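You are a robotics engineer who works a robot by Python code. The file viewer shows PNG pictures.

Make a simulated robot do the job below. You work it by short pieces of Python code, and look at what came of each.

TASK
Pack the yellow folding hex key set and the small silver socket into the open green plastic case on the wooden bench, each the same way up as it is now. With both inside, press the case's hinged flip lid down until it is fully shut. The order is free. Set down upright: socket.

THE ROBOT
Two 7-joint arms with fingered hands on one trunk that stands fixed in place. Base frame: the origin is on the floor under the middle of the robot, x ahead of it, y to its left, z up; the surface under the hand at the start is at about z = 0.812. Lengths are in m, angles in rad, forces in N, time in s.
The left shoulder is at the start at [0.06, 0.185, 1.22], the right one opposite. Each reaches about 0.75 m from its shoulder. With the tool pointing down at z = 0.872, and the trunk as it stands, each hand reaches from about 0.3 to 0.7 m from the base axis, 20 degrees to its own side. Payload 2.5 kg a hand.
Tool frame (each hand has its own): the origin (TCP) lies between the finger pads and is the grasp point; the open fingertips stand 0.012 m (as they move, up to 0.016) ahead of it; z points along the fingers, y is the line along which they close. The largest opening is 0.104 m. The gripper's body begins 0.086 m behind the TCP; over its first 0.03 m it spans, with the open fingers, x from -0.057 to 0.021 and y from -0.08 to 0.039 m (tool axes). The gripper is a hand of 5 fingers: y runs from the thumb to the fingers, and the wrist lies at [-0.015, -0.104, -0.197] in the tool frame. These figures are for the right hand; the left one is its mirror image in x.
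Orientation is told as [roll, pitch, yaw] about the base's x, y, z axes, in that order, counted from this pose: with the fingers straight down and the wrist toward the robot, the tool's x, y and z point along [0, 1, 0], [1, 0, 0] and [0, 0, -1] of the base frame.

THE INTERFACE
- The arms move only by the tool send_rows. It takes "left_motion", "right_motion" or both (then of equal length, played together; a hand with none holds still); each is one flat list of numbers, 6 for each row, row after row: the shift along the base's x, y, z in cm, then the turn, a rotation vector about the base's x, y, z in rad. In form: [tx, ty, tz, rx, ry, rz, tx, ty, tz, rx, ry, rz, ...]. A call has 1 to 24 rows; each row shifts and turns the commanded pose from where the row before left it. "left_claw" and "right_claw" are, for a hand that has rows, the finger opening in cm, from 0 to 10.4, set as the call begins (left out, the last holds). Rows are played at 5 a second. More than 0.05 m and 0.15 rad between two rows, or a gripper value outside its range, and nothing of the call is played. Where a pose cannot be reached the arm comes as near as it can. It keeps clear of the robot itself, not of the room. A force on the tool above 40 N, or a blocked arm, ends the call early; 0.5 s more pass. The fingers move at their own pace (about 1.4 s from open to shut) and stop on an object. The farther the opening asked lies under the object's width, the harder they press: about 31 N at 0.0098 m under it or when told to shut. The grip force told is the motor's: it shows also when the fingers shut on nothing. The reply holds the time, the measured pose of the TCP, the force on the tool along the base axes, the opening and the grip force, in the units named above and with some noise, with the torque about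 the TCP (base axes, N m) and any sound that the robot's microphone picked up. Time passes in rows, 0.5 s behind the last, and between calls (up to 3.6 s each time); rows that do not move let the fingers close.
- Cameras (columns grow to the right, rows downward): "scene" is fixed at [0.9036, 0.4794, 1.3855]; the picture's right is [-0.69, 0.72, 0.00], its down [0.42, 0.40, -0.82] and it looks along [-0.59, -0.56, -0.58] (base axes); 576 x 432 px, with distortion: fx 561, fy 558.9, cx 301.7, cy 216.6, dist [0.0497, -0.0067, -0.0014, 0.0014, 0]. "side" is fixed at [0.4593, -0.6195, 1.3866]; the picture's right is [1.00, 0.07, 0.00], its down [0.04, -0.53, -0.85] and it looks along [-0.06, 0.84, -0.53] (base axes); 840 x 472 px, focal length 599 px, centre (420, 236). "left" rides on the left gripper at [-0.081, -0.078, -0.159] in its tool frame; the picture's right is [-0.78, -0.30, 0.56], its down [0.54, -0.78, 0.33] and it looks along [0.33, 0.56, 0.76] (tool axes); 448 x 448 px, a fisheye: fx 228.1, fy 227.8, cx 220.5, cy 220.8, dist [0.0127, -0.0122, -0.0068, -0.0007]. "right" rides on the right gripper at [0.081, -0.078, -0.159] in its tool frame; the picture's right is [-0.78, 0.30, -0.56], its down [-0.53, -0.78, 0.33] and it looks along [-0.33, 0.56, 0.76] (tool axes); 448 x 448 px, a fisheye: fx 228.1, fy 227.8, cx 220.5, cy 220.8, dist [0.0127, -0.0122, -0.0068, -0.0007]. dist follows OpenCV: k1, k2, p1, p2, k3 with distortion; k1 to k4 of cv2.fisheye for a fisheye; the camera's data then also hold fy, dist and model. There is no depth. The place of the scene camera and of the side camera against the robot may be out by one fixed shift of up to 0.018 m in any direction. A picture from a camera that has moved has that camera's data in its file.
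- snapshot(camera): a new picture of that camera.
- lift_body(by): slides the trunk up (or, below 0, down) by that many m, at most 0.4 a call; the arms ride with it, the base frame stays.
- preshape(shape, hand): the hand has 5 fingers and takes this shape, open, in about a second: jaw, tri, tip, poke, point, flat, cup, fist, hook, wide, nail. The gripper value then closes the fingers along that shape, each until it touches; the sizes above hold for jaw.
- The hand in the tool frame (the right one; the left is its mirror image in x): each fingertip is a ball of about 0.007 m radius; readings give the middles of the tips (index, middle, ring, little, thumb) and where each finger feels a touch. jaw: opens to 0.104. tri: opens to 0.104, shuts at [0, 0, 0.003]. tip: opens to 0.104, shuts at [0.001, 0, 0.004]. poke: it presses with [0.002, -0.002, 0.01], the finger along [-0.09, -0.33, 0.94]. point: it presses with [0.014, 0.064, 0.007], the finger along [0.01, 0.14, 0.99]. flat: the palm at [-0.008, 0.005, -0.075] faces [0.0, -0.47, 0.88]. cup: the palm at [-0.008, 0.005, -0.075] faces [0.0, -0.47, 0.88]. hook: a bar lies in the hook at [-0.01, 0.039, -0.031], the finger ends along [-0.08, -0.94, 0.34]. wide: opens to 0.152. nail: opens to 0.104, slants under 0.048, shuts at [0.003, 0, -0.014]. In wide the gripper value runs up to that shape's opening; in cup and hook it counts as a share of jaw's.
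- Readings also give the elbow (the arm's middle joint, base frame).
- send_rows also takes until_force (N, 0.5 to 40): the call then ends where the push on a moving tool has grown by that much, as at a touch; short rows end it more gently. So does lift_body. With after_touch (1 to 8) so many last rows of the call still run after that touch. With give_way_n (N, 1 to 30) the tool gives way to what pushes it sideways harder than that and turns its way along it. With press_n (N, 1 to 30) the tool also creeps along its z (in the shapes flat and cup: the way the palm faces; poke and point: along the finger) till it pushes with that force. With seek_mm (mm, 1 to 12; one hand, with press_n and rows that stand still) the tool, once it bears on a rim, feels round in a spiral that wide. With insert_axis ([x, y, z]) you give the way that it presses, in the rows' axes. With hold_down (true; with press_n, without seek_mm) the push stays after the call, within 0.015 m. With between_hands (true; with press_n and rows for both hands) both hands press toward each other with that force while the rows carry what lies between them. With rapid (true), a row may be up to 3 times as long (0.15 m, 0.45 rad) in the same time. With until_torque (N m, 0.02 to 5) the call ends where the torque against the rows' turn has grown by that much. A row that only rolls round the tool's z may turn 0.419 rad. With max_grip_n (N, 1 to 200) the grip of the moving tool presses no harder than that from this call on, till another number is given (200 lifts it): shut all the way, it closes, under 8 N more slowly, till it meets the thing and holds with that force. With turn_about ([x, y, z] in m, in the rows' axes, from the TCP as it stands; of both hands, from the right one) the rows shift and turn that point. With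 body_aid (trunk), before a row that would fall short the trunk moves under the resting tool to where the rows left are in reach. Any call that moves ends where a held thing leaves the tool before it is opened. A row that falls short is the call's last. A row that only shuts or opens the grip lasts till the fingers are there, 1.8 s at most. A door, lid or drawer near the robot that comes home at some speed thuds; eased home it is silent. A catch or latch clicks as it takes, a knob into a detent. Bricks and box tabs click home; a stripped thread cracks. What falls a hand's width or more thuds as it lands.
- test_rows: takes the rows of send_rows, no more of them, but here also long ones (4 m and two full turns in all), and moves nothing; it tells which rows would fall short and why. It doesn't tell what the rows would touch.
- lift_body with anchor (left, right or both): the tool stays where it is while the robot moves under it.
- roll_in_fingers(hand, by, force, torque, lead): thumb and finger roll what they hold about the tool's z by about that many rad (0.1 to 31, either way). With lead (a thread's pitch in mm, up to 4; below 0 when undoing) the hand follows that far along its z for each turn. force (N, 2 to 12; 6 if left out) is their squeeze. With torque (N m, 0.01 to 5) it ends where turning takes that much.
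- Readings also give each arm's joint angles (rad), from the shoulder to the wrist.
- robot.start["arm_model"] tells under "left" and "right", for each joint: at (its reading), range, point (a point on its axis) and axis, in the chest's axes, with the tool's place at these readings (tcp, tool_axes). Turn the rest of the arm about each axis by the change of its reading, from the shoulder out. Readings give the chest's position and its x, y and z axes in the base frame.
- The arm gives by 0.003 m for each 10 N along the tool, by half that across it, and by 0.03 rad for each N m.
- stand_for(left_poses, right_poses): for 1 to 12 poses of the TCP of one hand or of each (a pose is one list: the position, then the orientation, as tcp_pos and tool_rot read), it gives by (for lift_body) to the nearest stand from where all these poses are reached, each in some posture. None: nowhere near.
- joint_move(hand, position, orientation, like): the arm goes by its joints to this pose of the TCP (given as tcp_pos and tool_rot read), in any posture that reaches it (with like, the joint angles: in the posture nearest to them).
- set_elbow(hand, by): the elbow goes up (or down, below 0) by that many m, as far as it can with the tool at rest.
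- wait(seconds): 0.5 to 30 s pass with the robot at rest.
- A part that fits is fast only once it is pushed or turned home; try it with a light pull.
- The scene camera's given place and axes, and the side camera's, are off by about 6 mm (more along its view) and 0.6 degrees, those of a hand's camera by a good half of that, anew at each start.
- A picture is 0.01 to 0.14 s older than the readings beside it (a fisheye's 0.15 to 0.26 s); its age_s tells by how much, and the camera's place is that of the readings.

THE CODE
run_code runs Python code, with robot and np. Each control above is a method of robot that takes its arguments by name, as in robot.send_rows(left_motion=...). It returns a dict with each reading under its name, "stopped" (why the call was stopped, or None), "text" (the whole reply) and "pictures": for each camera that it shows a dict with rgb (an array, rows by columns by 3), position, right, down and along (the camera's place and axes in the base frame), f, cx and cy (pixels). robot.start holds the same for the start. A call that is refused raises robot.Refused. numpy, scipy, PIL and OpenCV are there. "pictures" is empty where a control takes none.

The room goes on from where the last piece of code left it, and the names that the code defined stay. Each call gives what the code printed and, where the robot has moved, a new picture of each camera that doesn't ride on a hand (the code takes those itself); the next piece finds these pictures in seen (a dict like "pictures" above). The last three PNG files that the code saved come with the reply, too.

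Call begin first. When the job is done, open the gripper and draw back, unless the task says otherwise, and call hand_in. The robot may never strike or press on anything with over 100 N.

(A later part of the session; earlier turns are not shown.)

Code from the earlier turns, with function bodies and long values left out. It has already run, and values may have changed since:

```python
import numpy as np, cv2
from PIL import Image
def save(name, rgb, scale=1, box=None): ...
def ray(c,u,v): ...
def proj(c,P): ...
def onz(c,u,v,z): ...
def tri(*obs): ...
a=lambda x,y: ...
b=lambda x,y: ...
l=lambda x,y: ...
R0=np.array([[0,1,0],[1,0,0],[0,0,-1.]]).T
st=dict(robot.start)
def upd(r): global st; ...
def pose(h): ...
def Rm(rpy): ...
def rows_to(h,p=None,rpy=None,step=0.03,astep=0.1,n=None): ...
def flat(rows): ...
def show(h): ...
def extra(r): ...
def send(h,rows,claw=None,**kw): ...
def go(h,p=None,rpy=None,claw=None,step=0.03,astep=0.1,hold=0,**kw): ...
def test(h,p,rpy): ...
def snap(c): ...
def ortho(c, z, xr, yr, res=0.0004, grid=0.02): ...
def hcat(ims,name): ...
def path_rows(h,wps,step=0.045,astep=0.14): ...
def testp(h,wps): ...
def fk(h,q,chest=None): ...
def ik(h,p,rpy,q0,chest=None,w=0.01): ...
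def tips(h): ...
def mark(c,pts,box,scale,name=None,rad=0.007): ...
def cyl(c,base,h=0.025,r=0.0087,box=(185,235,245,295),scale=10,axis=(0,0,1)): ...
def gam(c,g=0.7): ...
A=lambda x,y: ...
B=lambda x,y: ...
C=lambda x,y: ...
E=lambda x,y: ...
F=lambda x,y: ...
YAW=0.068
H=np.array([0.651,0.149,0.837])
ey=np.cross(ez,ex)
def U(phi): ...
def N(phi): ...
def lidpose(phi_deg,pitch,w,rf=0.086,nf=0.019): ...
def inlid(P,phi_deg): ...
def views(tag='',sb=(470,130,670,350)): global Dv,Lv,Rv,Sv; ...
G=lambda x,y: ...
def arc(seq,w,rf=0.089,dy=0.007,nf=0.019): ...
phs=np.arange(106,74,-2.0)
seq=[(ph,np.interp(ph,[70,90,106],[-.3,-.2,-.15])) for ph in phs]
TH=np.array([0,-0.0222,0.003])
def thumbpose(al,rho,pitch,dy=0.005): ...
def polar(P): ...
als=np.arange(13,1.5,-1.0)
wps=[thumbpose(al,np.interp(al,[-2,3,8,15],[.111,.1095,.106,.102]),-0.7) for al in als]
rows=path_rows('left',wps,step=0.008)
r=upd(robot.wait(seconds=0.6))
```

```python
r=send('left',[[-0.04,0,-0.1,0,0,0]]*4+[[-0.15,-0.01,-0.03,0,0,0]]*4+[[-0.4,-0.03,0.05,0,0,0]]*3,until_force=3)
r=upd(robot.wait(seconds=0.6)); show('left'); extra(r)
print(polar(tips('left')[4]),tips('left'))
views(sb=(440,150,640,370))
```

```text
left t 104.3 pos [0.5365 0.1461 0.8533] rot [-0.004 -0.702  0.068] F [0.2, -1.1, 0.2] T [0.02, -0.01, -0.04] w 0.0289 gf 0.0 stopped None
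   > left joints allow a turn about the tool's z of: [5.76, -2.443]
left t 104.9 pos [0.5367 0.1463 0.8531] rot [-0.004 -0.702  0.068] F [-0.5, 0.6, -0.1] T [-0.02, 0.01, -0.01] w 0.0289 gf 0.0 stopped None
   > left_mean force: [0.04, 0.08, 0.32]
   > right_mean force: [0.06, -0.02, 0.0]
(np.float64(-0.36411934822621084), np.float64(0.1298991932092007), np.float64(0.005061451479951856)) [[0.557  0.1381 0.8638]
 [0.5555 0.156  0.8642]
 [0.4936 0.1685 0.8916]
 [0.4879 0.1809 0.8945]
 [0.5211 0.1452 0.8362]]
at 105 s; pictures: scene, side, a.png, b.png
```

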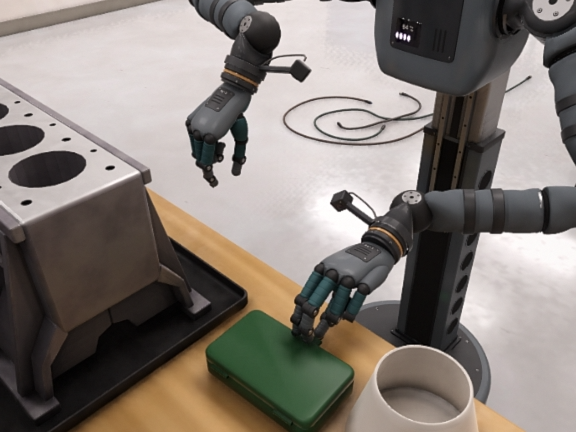

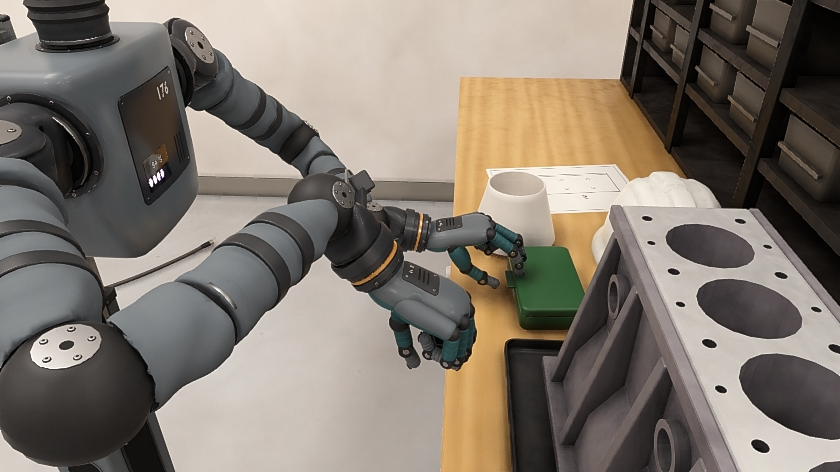

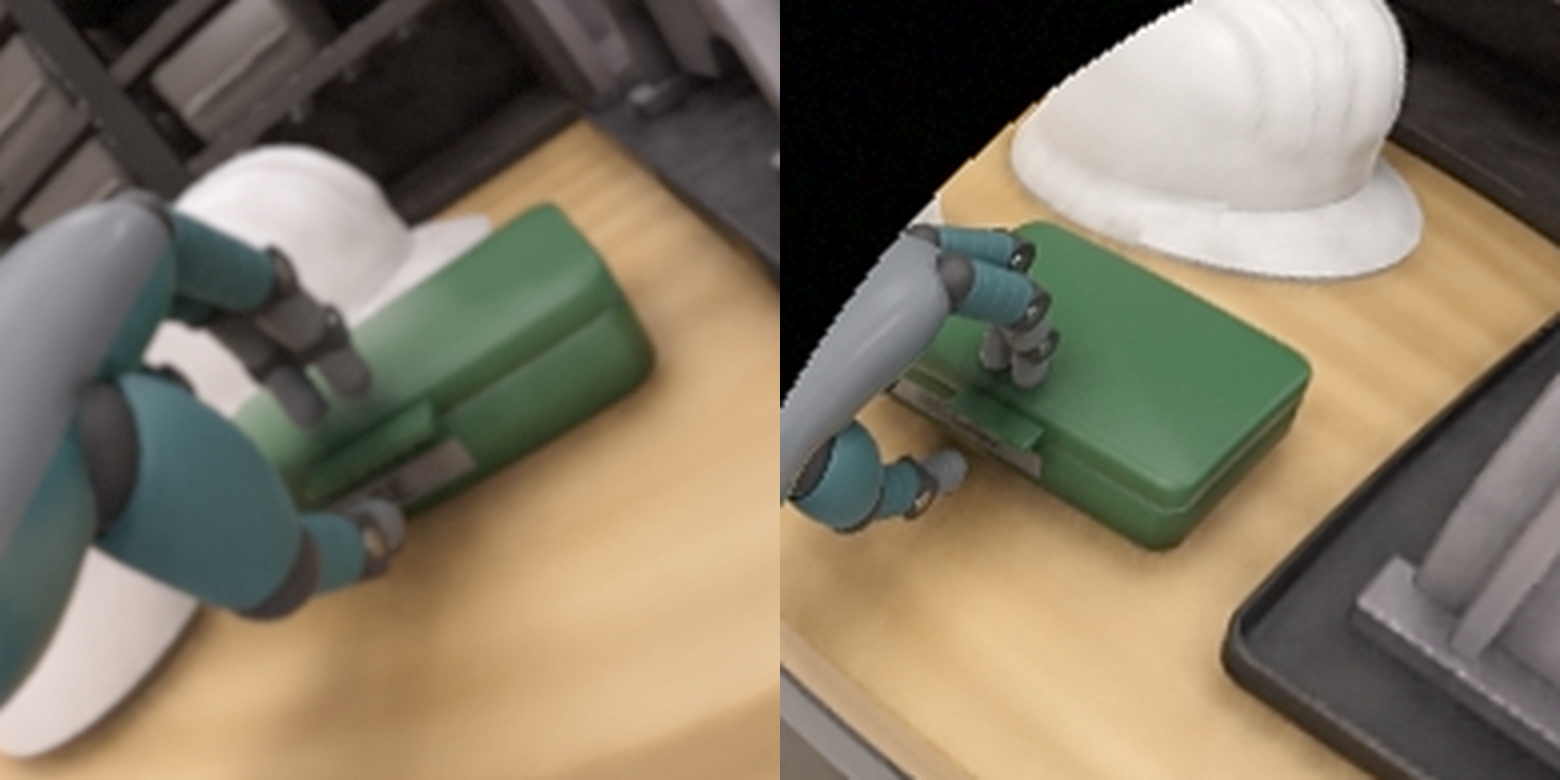

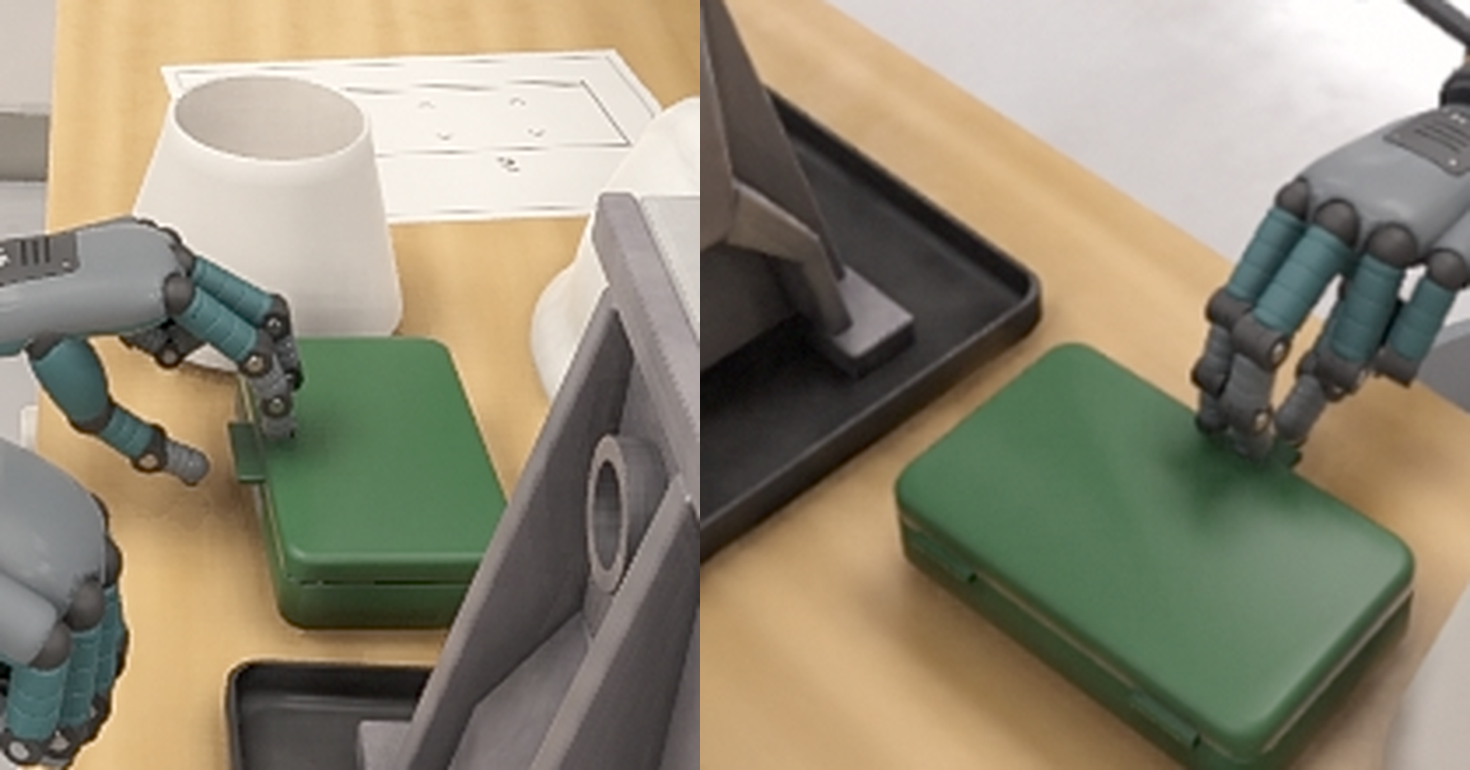

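```python
go('left',[0.528,0.146,0.91],[0,-0.7,YAW],step=0.012)
go('left',[0.55,0.145,0.92],[0,-0.3,YAW],step=0.012,astep=0.06,hold=2)
r=upd(robot.preshape(shape='poke',hand='left')); extra(r); print(st['left_fingertips'])
go('left',[0.564,0.145,0.875],[0,-0.3,YAW],step=0.012,hold=2)
print(tips('left'))
views(sb=(440,150,640,370))
```

```text
left t 106.5 pos [0.5284 0.1459 0.9105] rot [-0.005 -0.699  0.069] F [0.1, -0.3, -0.7] T [-0.02, -0.04, -0.03] w 0.0289 gf 0.1 stopped None
   > left joints allow a turn about the tool's z of: [1.571, -2.094]
left t 108.8 pos [0.5494 0.1448 0.9206] rot [ 0.005 -0.303  0.072] F [0.7, 0.4, 0.2] T [0.02, 0.0, 0.03] w 0.0289 gf 0.2 stopped None
   > left_mean force: [-0.11, -0.22, 0.04]
   > right_mean force: [-0.07, 0.09, -0.27]
   > left joints allow a turn about the tool's z of: [2.793, -1.745]
[[-0.0018, 0.0036, 0.0038], [0.0089, -0.0045, -0.0439], [0.0245, -0.0072, -0.0496], [0.0375, -0.0083, -0.0568], [-0.0096, 0.0009, -0.0381]]
left t 111.8 pos [0.5628 0.145  0.8744] rot [ 0.004 -0.299  0.061] F [-0.5, 0.1, -0.1] T [0.04, 0.01, -0.01] w 0.0001 gf 0.0 stopped None
   > left_mean force: [0.46, -0.05, -0.69]
   > right_mean force: [-0.35, -0.07, 0.0]
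   > left joints allow a turn about the tool's z of: [2.269, -2.269]
[[0.5651 0.1432 0.8721]
 [0.5441 0.1525 0.9188]
 [0.5382 0.1685 0.9249]
 [0.5342 0.1804 0.9313]
 [0.5487 0.1376 0.9134]]
at 112 s; pictures: scene, side, a.png, b.png
```

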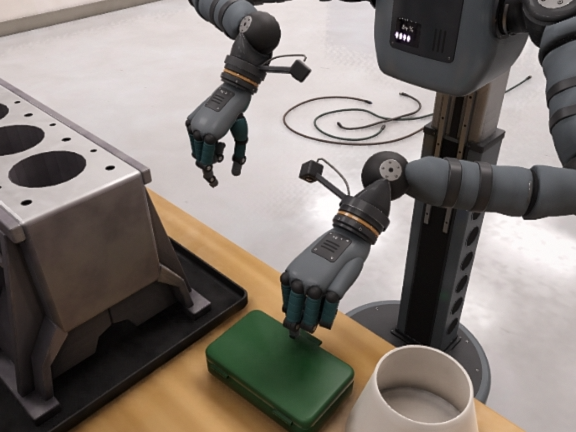

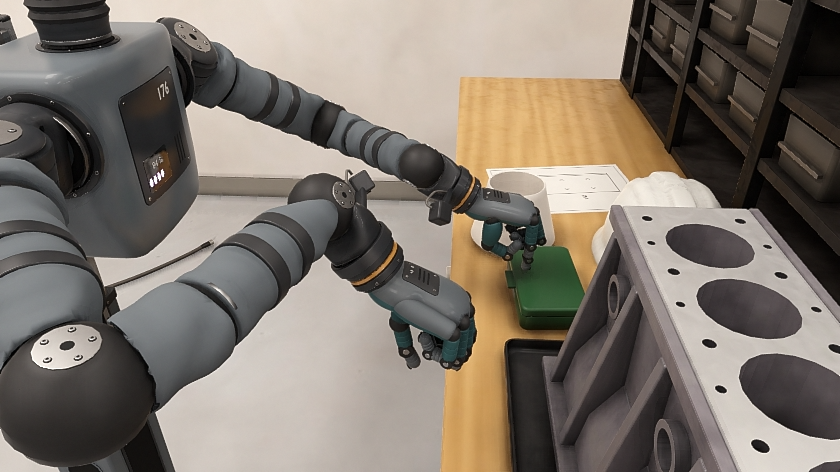

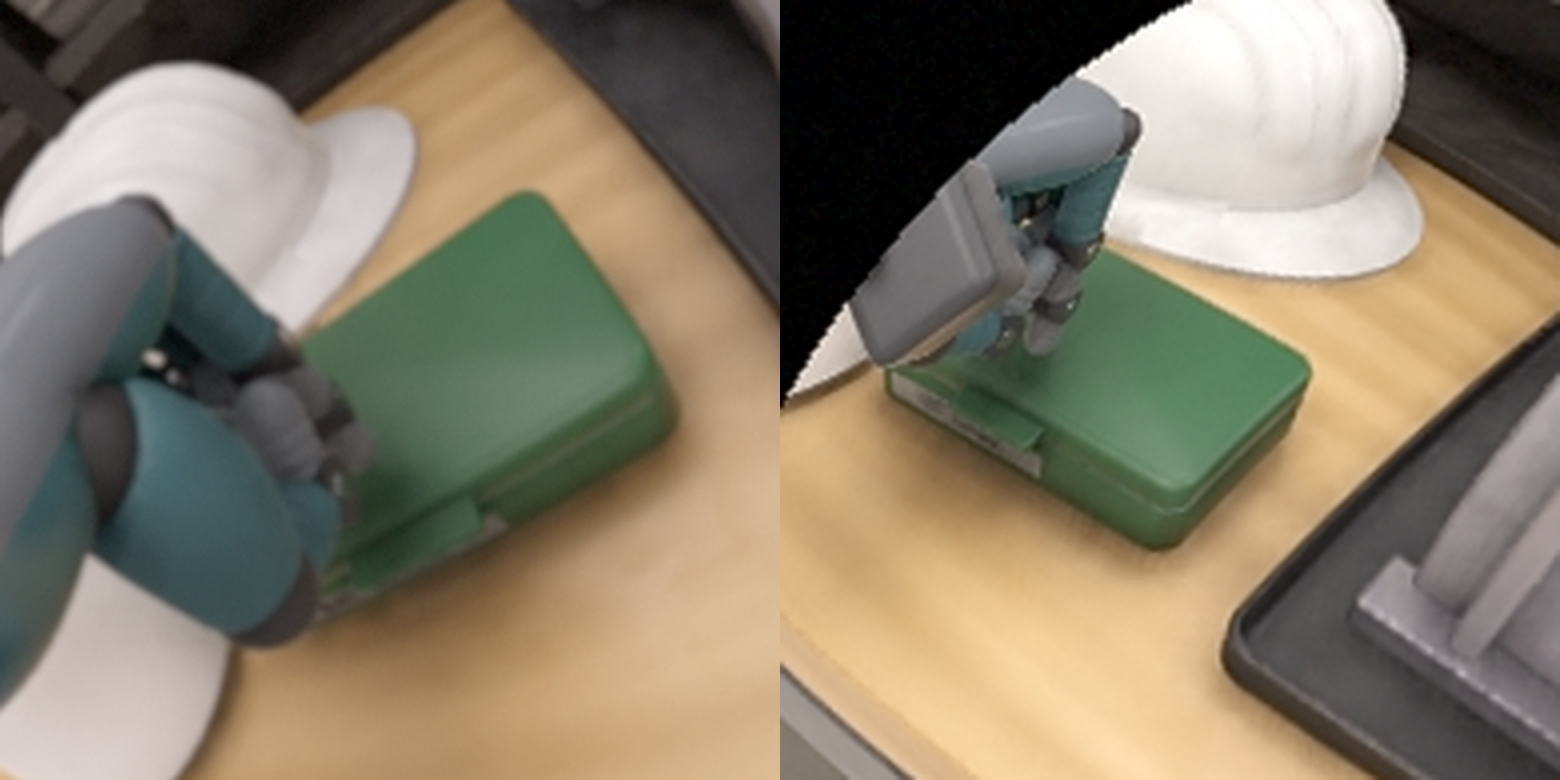

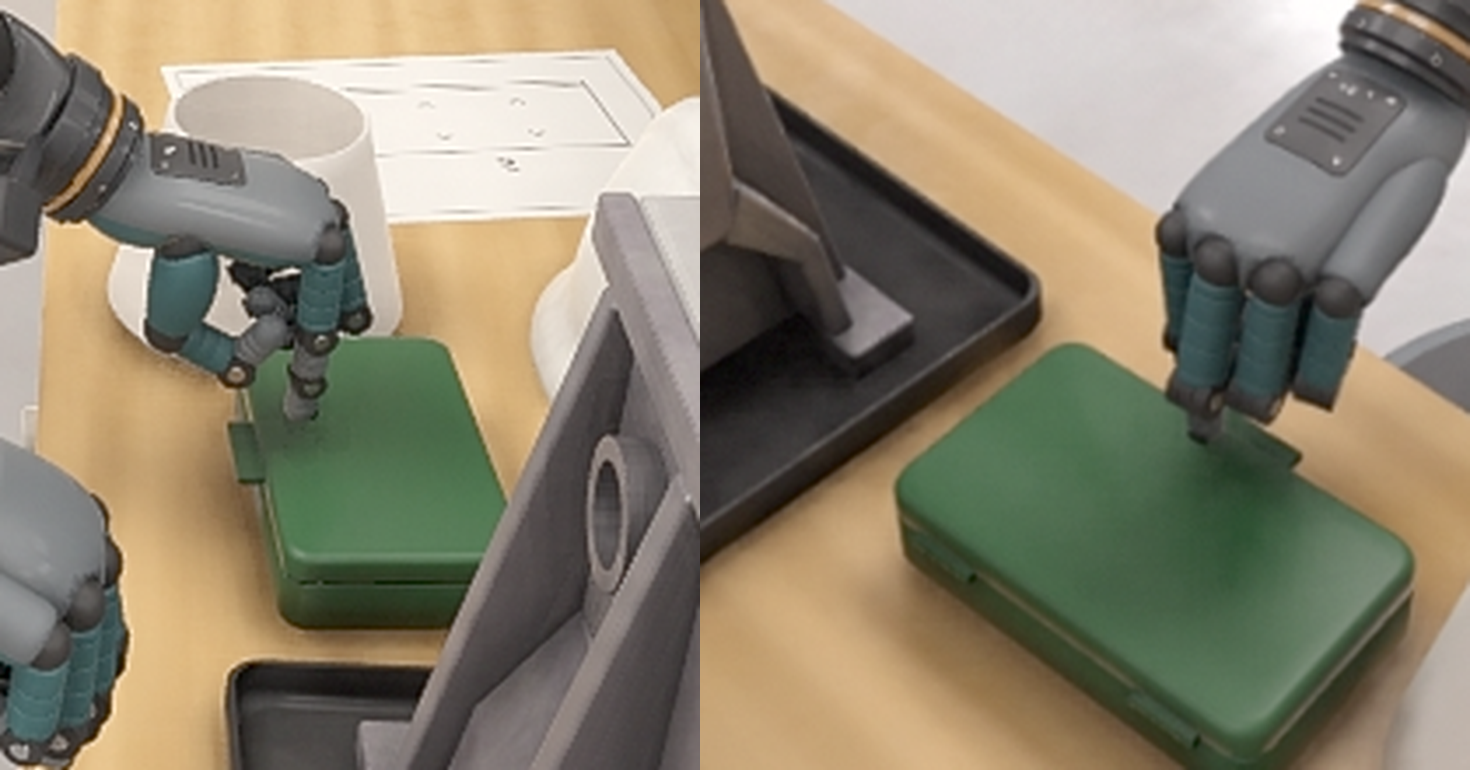

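```python
Dpre,Spre,Rpre=Dv,Sv,Rv
r=send('left',[[0,0,-0.15,0,0,0]]*16,until_force=2.5)
print(tips('left')[0])
for i in range(9):
    r=send('left',[[0,0,-0.07,0,0,0],[0]*6,[0]*6,[0]*6])
    f=st.get('left_mean force',st['left_wrist_force'])
    print('   tip',tips('left')[0],f)
    if f[2]>13: break
views(sb=(440,150,640,370))
```

```text
left t 114.4 pos [0.5653 0.1445 0.864 ] rot [ 0.004 -0.299  0.061] F [0.7, -0.5, 1.4] T [-0.01, 0.0, 0.01] w 0.0001 gf 0.1 stopped stopped in row 11 (left hand): the force on the tool changed by as much as was asked; the commanded pose now lies on the row's line, as far along as the tool got
   > left_touch: [[-0.0051, 0.0026, 0.0121], -, -, -, -]
   > left joints allow a turn about the tool's z of: [0.873, -2.094]
   > stopped in row 11 (left hand): the force on the tool changed by as much as was asked; the commanded pose now lies on the row's line, as far along as the tool got
[0.5664 0.1429 0.8616]
left t 115.3 pos [0.5652 0.1444 0.864 ] rot [ 0.004 -0.299  0.061] F [0.5, -0.8, 1.8] T [-0.02, -0.02, 0.0] w 0.0001 gf 0.0 stopped None
   > left_mean force: [0.38, 0.24, 1.7]
   > left_touch: [[-0.0052, 0.0035, 0.0103], -, -, -, -]
   > right_mean force: [-0.07, 0.16, 0.24]
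   > left joints allow a turn about the tool's z of: [0.873, -2.094]
   tip [0.5663 0.1428 0.8616] [0.38, 0.24, 1.7]
left t 116.6 pos [0.565  0.1448 0.8634] rot [ 0.004 -0.301  0.061] F [-0.1, -0.2, 2.6] T [-0.01, -0.04, 0.02] w 0.0001 gf 0.1 stopped None
   > left_mean force: [-0.15, 0.66, 2.91]
   > left_touch: [[-0.0053, 0.005, 0.0109], -, -, -, -]
   > right_mean force: [0.1, 0.03, 0.06]
   > left joints allow a turn about the tool's z of: [0.873, -2.094]
   tip [0.5685 0.1428 0.86  ] [-0.15, 0.66, 2.91]
left t 117.8 pos [0.5655 0.1444 0.8636] rot [ 0.003 -0.301  0.061] F [1.1, 0.2, 2.8] T [-0.02, -0.01, 0.02] w 0.0001 gf 0.0 stopped None
   > left_mean force: [0.51, 0.07, 2.82]
   > left_touch: [[-0.0056, -0.0028, 0.0088], -, -, -, -]
   > right_mean force: [-0.01, -0.08, 0.01]
   > left joints allow a turn about the tool's z of: [0.873, -2.094]
   tip [0.5607 0.1405 0.8608] [0.51, 0.07, 2.82]
left t 119.1 pos [0.5656 0.1444 0.8632] rot [ 0.    -0.302  0.061] F [0.9, 1.0, 5.0] T [-0.02, 0.01, 0.01] w 0.0001 gf 0.1 stopped None
   > left_mean force: [0.67, -0.17, 4.56]
   > left_touch: [[-0.006, -0.0036, 0.0086], -, -, -, -]
   > right_mean force: [-0.24, -0.1, 0.12]
   > left joints allow a turn about the tool's z of: [0.873, -2.094]
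   tip [0.5604 0.1414 0.8603] [0.67, -0.17, 4.56]
left t 120.0 pos [0.5651 0.1444 0.8632] rot [ 0.    -0.302  0.061] F [-0.4, -0.4, 4.9] T [-0.03, 0.0, -0.01] w 0.0001 gf 0.1 stopped None
   > left_mean force: [0.09, 0.45, 4.59]
   > left_touch: [[-0.0064, -0.003, 0.0088], -, -, -, -]
   > right_mean force: [-0.22, -0.17, 0.06]
   > left joints allow a turn about the tool's z of: [0.873, -2.094]
   tip [0.5609 0.1411 0.8608] [0.09, 0.45, 4.59]
left t 120.9 pos [0.5643 0.1436 0.8627] rot [-0.002 -0.302  0.061] F [-0.2, 0.0, 6.5] T [-0.04, 0.0, -0.02] w 0.0001 gf 0.1 stopped None
   > left_mean force: [-0.48, 0.25, 6.17]
   > left_touch: [[-0.0063, -0.003, 0.0093], -, -, -, -]
   > right_mean force: [0.15, 0.41, 0.28]
   > left joints allow a turn about the tool's z of: [0.873, -2.094]
   tip [0.5601 0.1403 0.8603] [-0.48, 0.25, 6.17]
left t 122.2 pos [0.5647 0.1443 0.8615] rot [-0.002 -0.302  0.061] F [-2.4, -0.4, 6.7] T [-0.05, -0.01, -0.02] w 0.0001 gf 0.0 stopped None
   > left_mean force: [-2.23, 0.13, 7.11]
   > left_touch: [[-0.005, 0.0009, 0.0097], -, -, -, -]
   > right_mean force: [0.06, 0.06, -0.1]
   > left joints allow a turn about the tool's z of: [0.873, -2.094]
   tip [0.5638 0.1406 0.8586] [-2.23, 0.13, 7.11]
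left t 123.5 pos [0.565  0.1442 0.8612] rot [-0.002 -0.304  0.061] F [-0.9, -0.4, 7.0] T [-0.05, -0.03, 0.01] w 0.0001 gf 0.0 stopped None
   > left_mean force: [-1.75, -0.42, 7.76]
   > left_touch: [[-0.0044, 0.0049, 0.0101], -, -, -, -]
   > right_mean force: [0.14, -0.23, -0.14]
   > left joints allow a turn about the tool's z of: [0.873, -2.094]
   tip [0.5672 0.1427 0.8586] [-1.75, -0.42, 7.76]
left t 124.4 pos [0.565  0.1443 0.8612] rot [ 0.001 -0.307  0.062] F [-2.2, -1.3, 8.1] T [-0.02, -0.07, -0.02] w 0.0001 gf 0.1 stopped None
   > left_mean force: [-1.52, -0.62, 7.22]
   > left_touch: [[-0.0046, 0.0052, 0.0103], -, -, -, -]
   > right_mean force: [-0.03, -0.1, 0.17]
   > left joints allow a turn about the tool's z of: [0.873, -2.094]
   tip [0.5672 0.1428 0.8586] [-1.52, -0.62, 7.22]
at 124 s; pictures: scene, side, a.png, b.png
```

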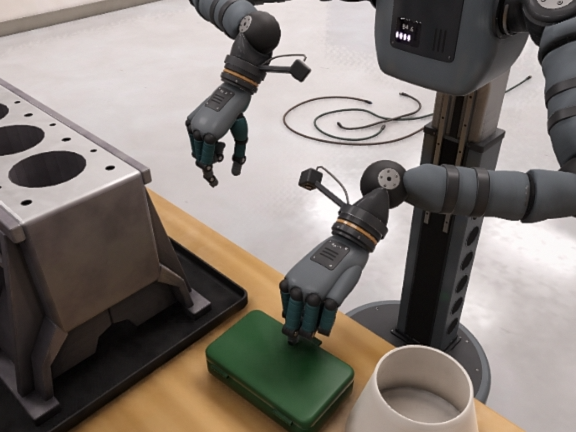

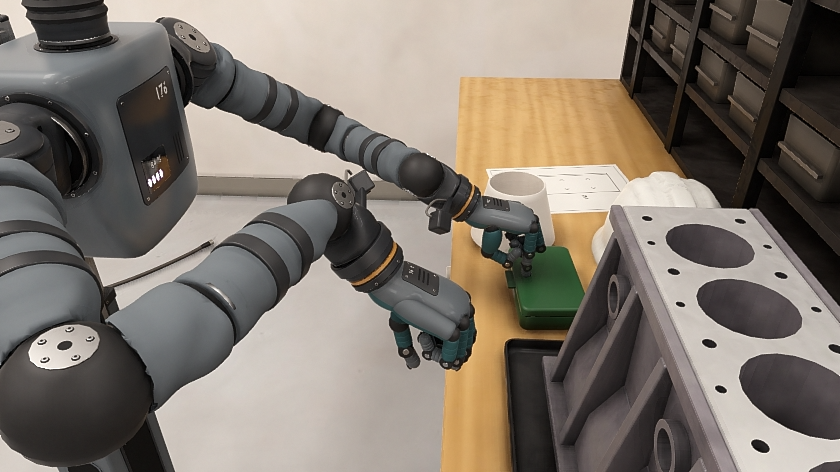

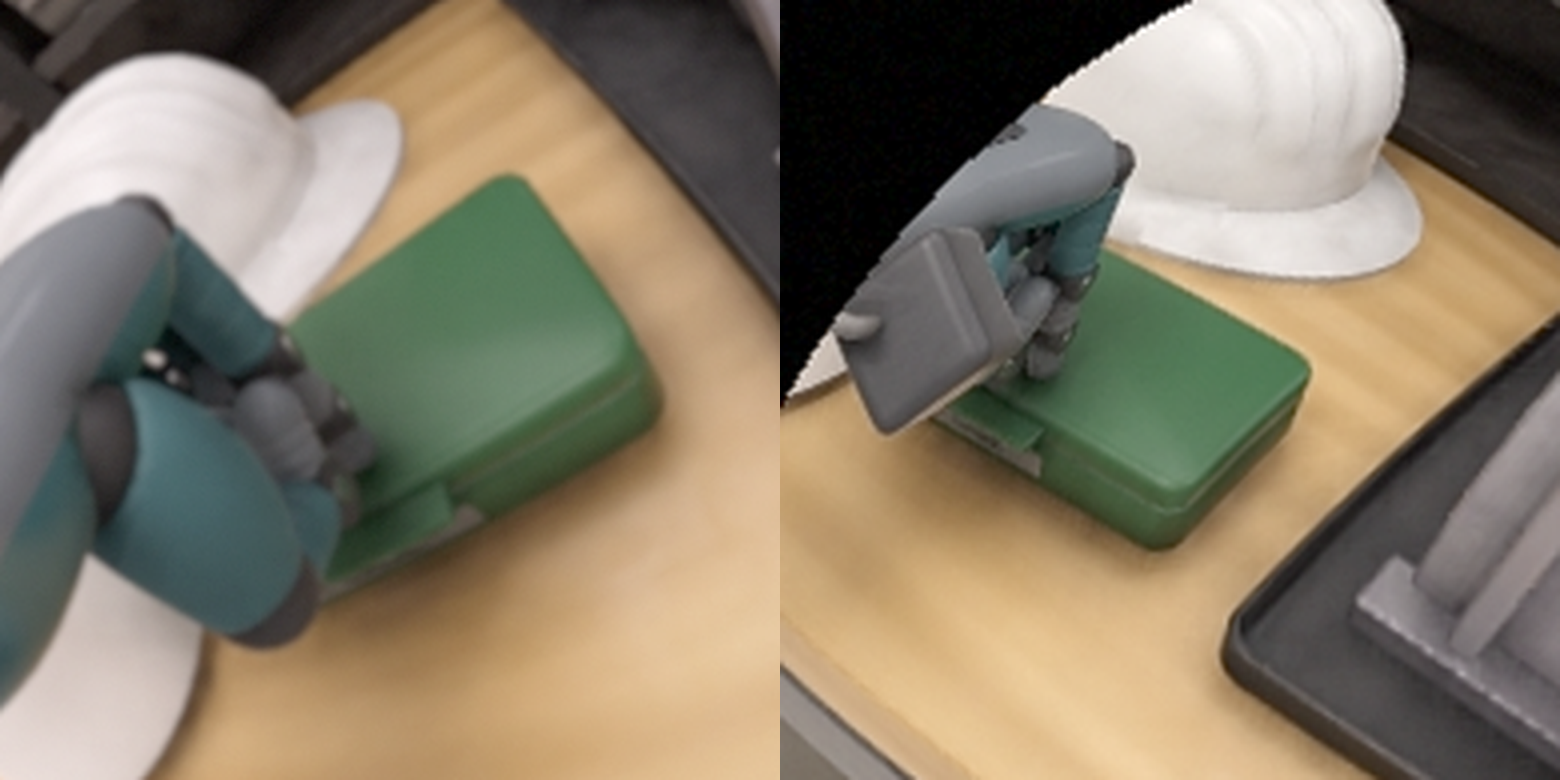

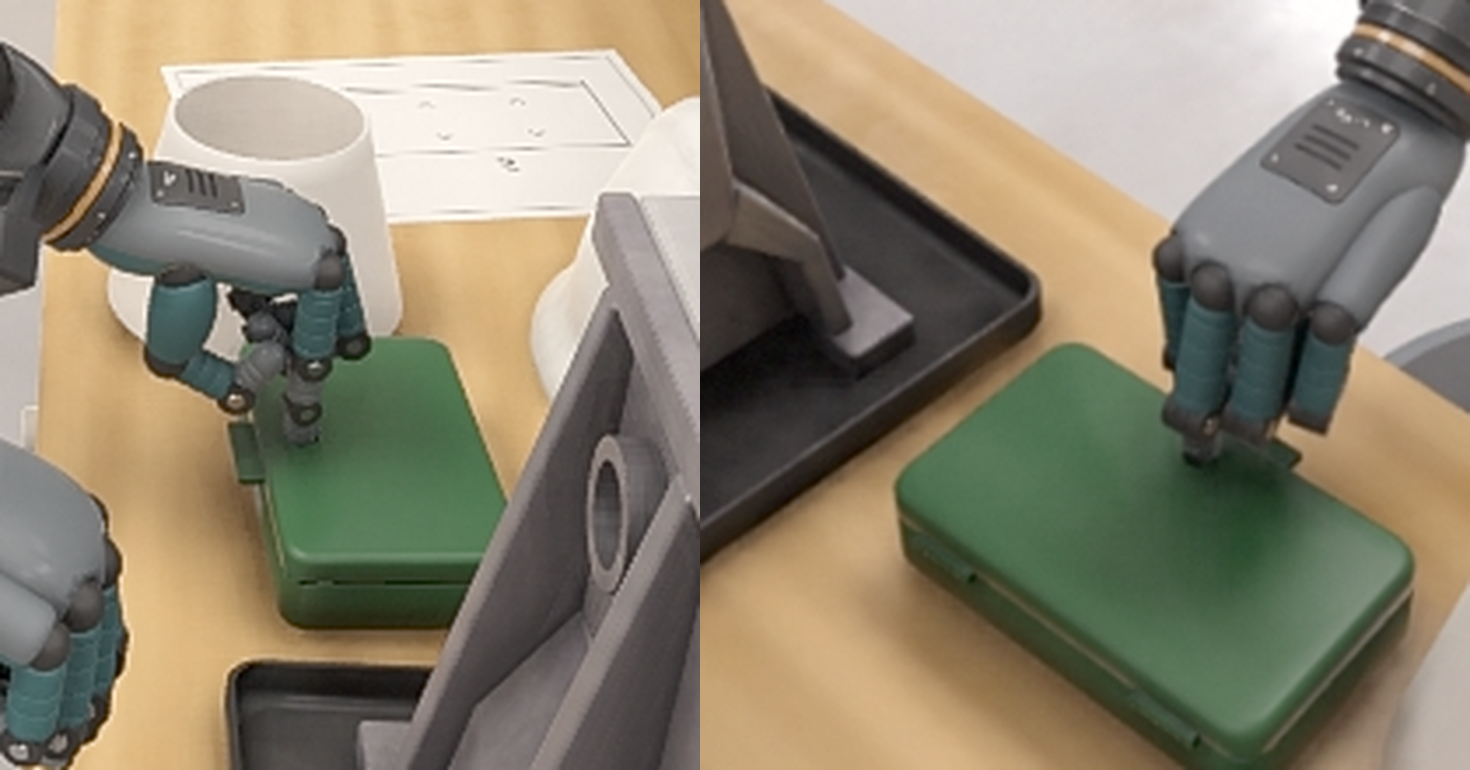

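```python
r=send('left',[[0,0,-0.08,0,0,0]]*8,until_force=8)
r=upd(robot.wait(seconds=0.6)); show('left'); extra(r); print(tips('left')[0])
Dp=snap('side');Sp=snap('scene')
r=send('left',[[0,0,0.15,0,0,0]]*8+[[0,0,1.0,0,0,0]]*5+[[0]*6]*2)
Dq=snap('side');Sq=snap('scene')
def cr(c,box,s): 
    im=Image.fromarray(gam(c)['rgb']).crop(box); return im.resize((im.width*s,im.height*s),Image.LANCZOS)
hcat([cr(c,(505,285,585,335),6) for c in (Dpre,Dp,Dq)],'a.png')
hcat([cr(c,(280,350,365,432),6) for c in (Spre,Sp,Sq)],'b.png')
```

```text
left t 126.4 pos [0.5668 0.1442 0.8632] rot [-0.001 -0.304  0.06 ] F [-0.8, 0.3, 2.5] T [0.01, -0.05, 0.0] w 0.0001 gf 0.0 stopped stopped in row 8 (left hand): the force on the tool changed by as much as was asked; the commanded pose now lies on the row's line, as far along as the tool got
   > left_touch: [[-0.0041, 0.0052, 0.0125], -, -, -, -]
   > left joints allow a turn about the tool's z of: [0.873, -2.094]
   > stopped in row 8 (left hand): the force on the tool changed by as much as was asked; the commanded pose now lies on the row's line, as far along as the tool got
left t 127.0 pos [0.5642 0.1432 0.8626] rot [-0.001 -0.303  0.06 ] F [0.8, 0.1, 1.9] T [-0.02, -0.01, 0.0] w 0.0001 gf 0.1 stopped None
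   > left_mean force: [0.49, 0.0, 1.56]
   > left_touch: [[-0.0033, 0.0036, 0.0114], -, -, -, -]
   > right_mean force: [-0.29, 0.35, 0.13]
[0.5675 0.1412 0.8604]
left t 130.1 pos [0.5646 0.1454 0.9245] rot [ 0.    -0.299  0.069] F [0.5, 0.2, -0.2] T [-0.02, 0.04, -0.02] w 0.0001 gf 0.1 stopped None
   > left_mean force: [-0.26, 0.09, 0.2]
   > right_mean force: [-0.52, 0.09, -0.12]
   > left joints allow a turn about the tool's z of: [2.269, -2.269]
at 130 s; pictures: scene, side, a.png, b.png
```

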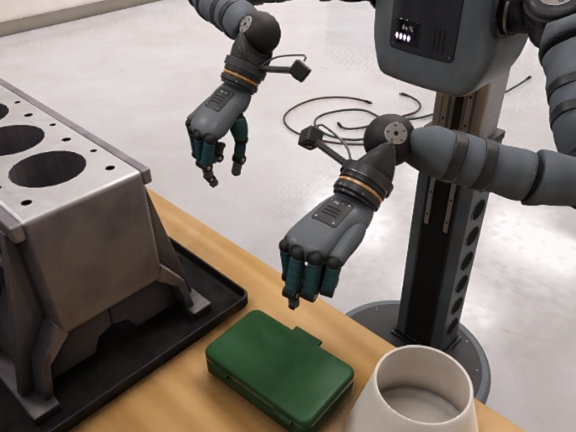

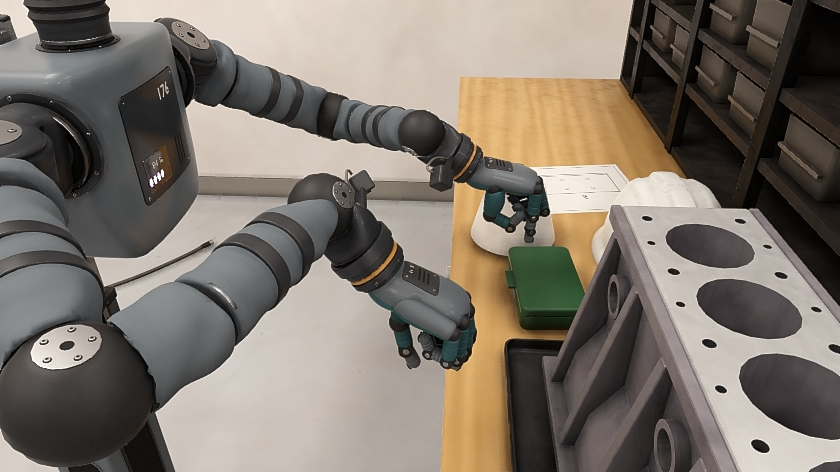

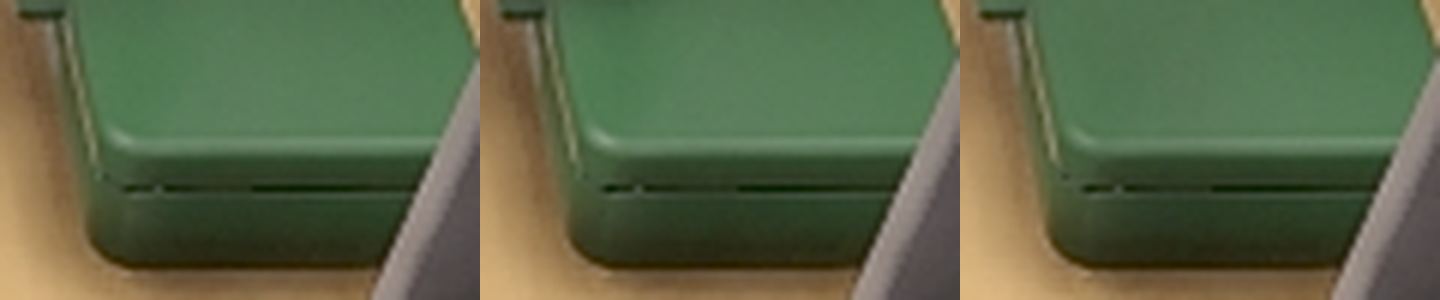

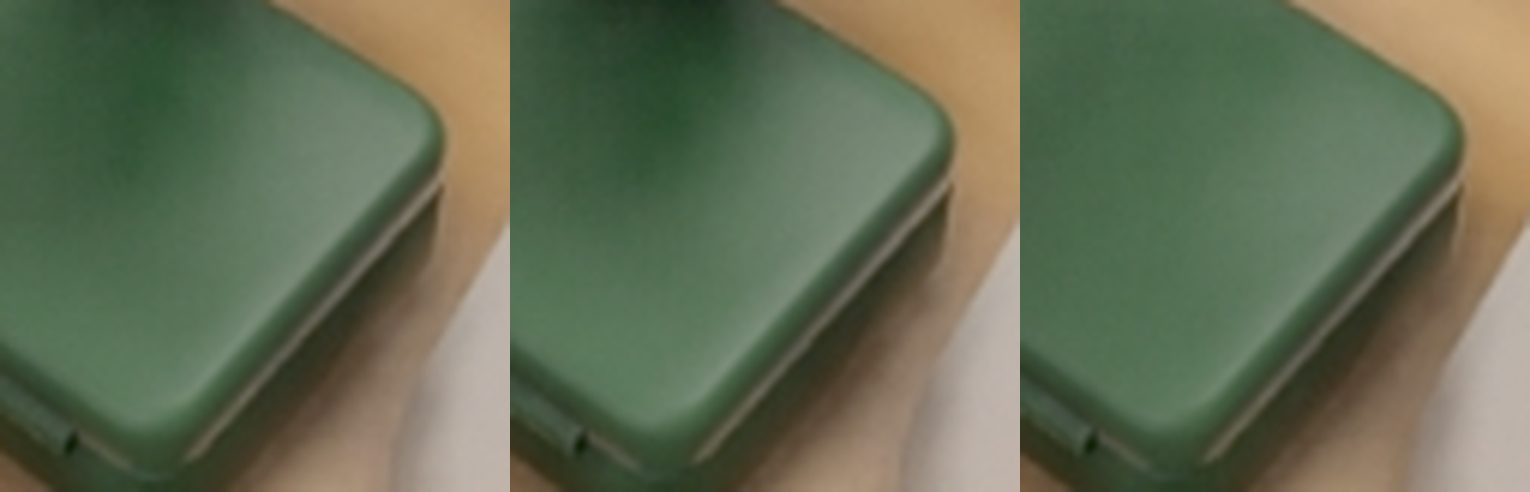

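```python
go('left',[0.52,0.15,0.99],[0,-0.15,0.03])
go('left',[0.40,0.30,1.03],[0,0,0],hold=1)
upd(robot.preshape(shape='jaw',hand='left'))
send('left',[[0]*6]*2,claw=10.4)
go('right',[0.48,0.02,0.90],[0,-0.5,0.4],hold=2)
Rz=snap('right')
save('a.png',gam(Rz)['rgb'],4,(40,60,300,320))
```

```text
left t 131.3 pos [0.5192 0.148  0.9893] rot [ 0.001 -0.149  0.026] F [0.4, -0.1, -0.3] T [0.0, 0.0, 0.01] w 0.0001 gf 0.0 stopped None
   > left joints allow a turn about the tool's z of: [2.618, -2.618]
left t 133.9 pos [0.4003 0.3019 1.0311] rot [-0.001  0.002 -0.001] F [0.3, 0.2, 0.1] T [0.0, 0.03, 0.03] w 0.0001 gf 0.0 stopped None
   > left joints allow a turn about the tool's z of: [3.316, -0.698]
left t 135.4 pos [0.4003 0.3018 1.031 ] rot [-0.001  0.002 -0.001] F [0.4, 0.3, -0.3] T [-0.02, -0.03, 0.02] w 0.0979 gf 0.0 stopped None
   > left_mean force: [0.03, 0.0, 0.28]
   > right_mean force: [0.1, 0.16, 0.24]
   > left joints allow a turn about the tool's z of: [3.316, -0.698]
right t 137.2 pos [ 0.4665 -0.0308  0.9121] rot [ 0.025 -0.318  0.252] F [0.7, -0.2, -0.3] T [0.01, -0.04, -0.01] w 0.0306 gf 0.1 stopped None
   > right hand out of reach, approached as far as the arm can: row 5 (row 5: joint 5 at its end (1 is at the shoulder); short by 0.01 m and 0.035 rad)
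   > right joints allow a turn about the tool's z of: [5.934, -1.222]
at 137 s; pictures: scene, side, a.png
```

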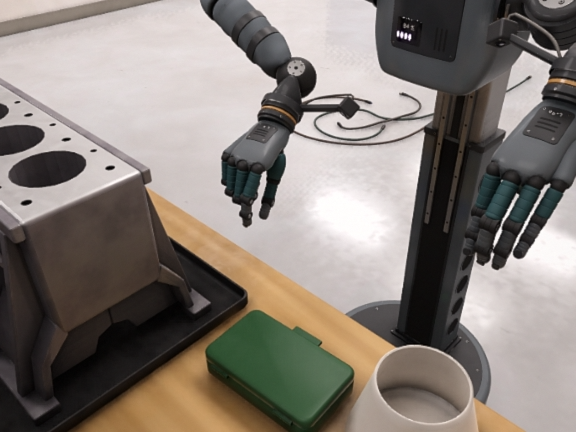

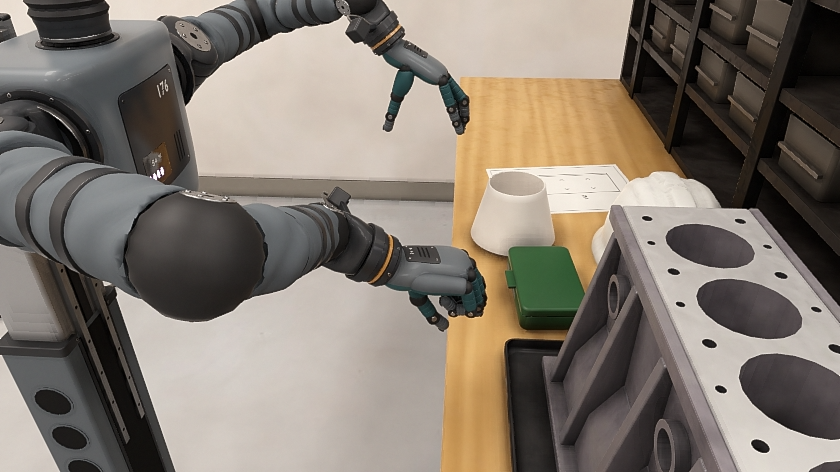

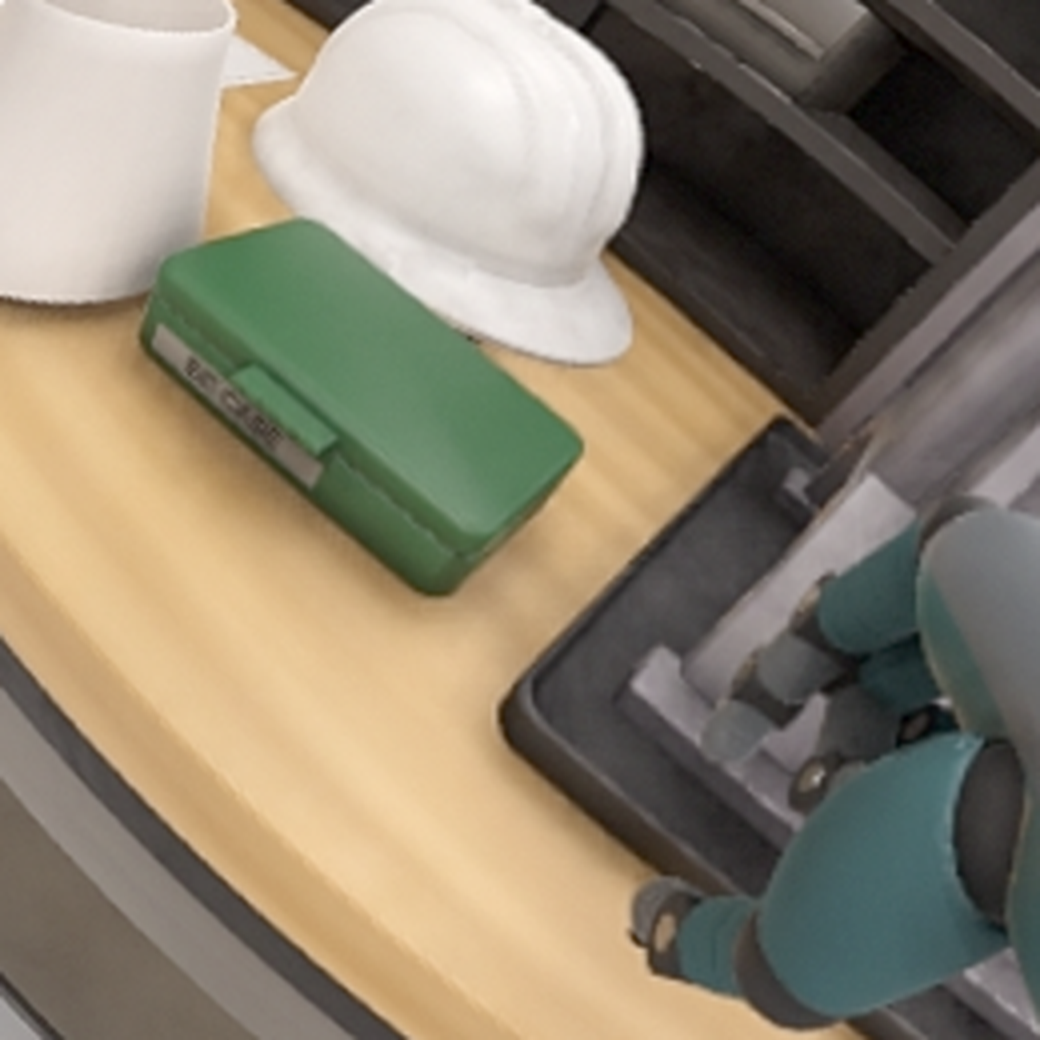

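```python
go('right',[0.40,-0.20,1.03],[0,0,0],hold=1)
upd(robot.preshape(shape='jaw',hand='right'))
send('right',[[0]*6]*4,claw=10.4)
show('left')
```

```text
right t 139.4 pos [ 0.4003 -0.202   1.029 ] rot [ 0.004 -0.002  0.004] F [-0.2, 0.3, -0.6] T [0.02, -0.01, -0.01] w 0.0306 gf 0.1 stopped None
   > right joints allow a turn about the tool's z of: [5.411, -0.524]
right t 141.3 pos [ 0.4001 -0.2022  1.0291] rot [ 0.004 -0.004  0.004] F [0.9, 0.4, 0.8] T [0.03, 0.01, -0.02] w 0.1018 gf 0.1 stopped None
   > left_mean force: [0.25, 0.04, -0.09]
   > right_mean force: [-0.18, 0.06, 0.1]
   > right joints allow a turn about the tool's z of: [5.411, -0.524]
left t 141.3 pos [0.4002 0.3014 1.0311] rot [-0.001  0.002 -0.001] F [-0.2, 0.4, 0.7] T [0.0, -0.01, -0.02] w 0.0979 gf 0.1 stopped None
at 141 s; pictures: scene, side
```

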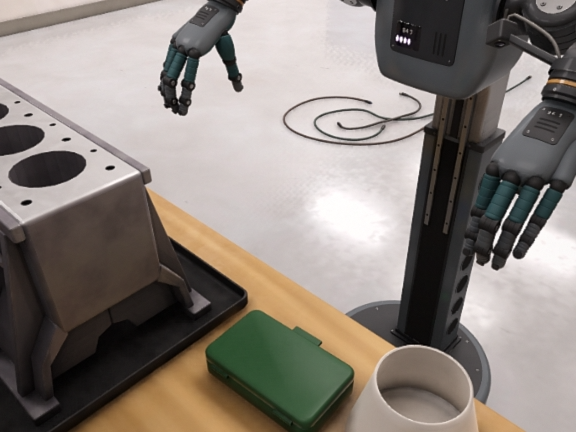

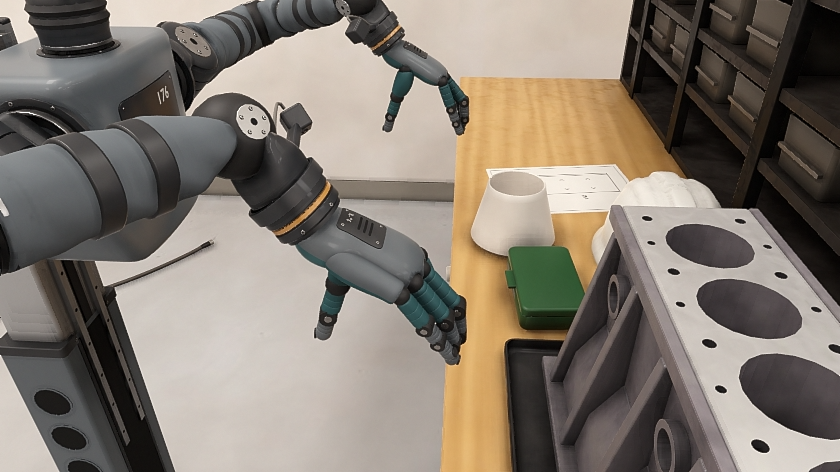

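Request:
hand_in()

```text
Handed in.
```

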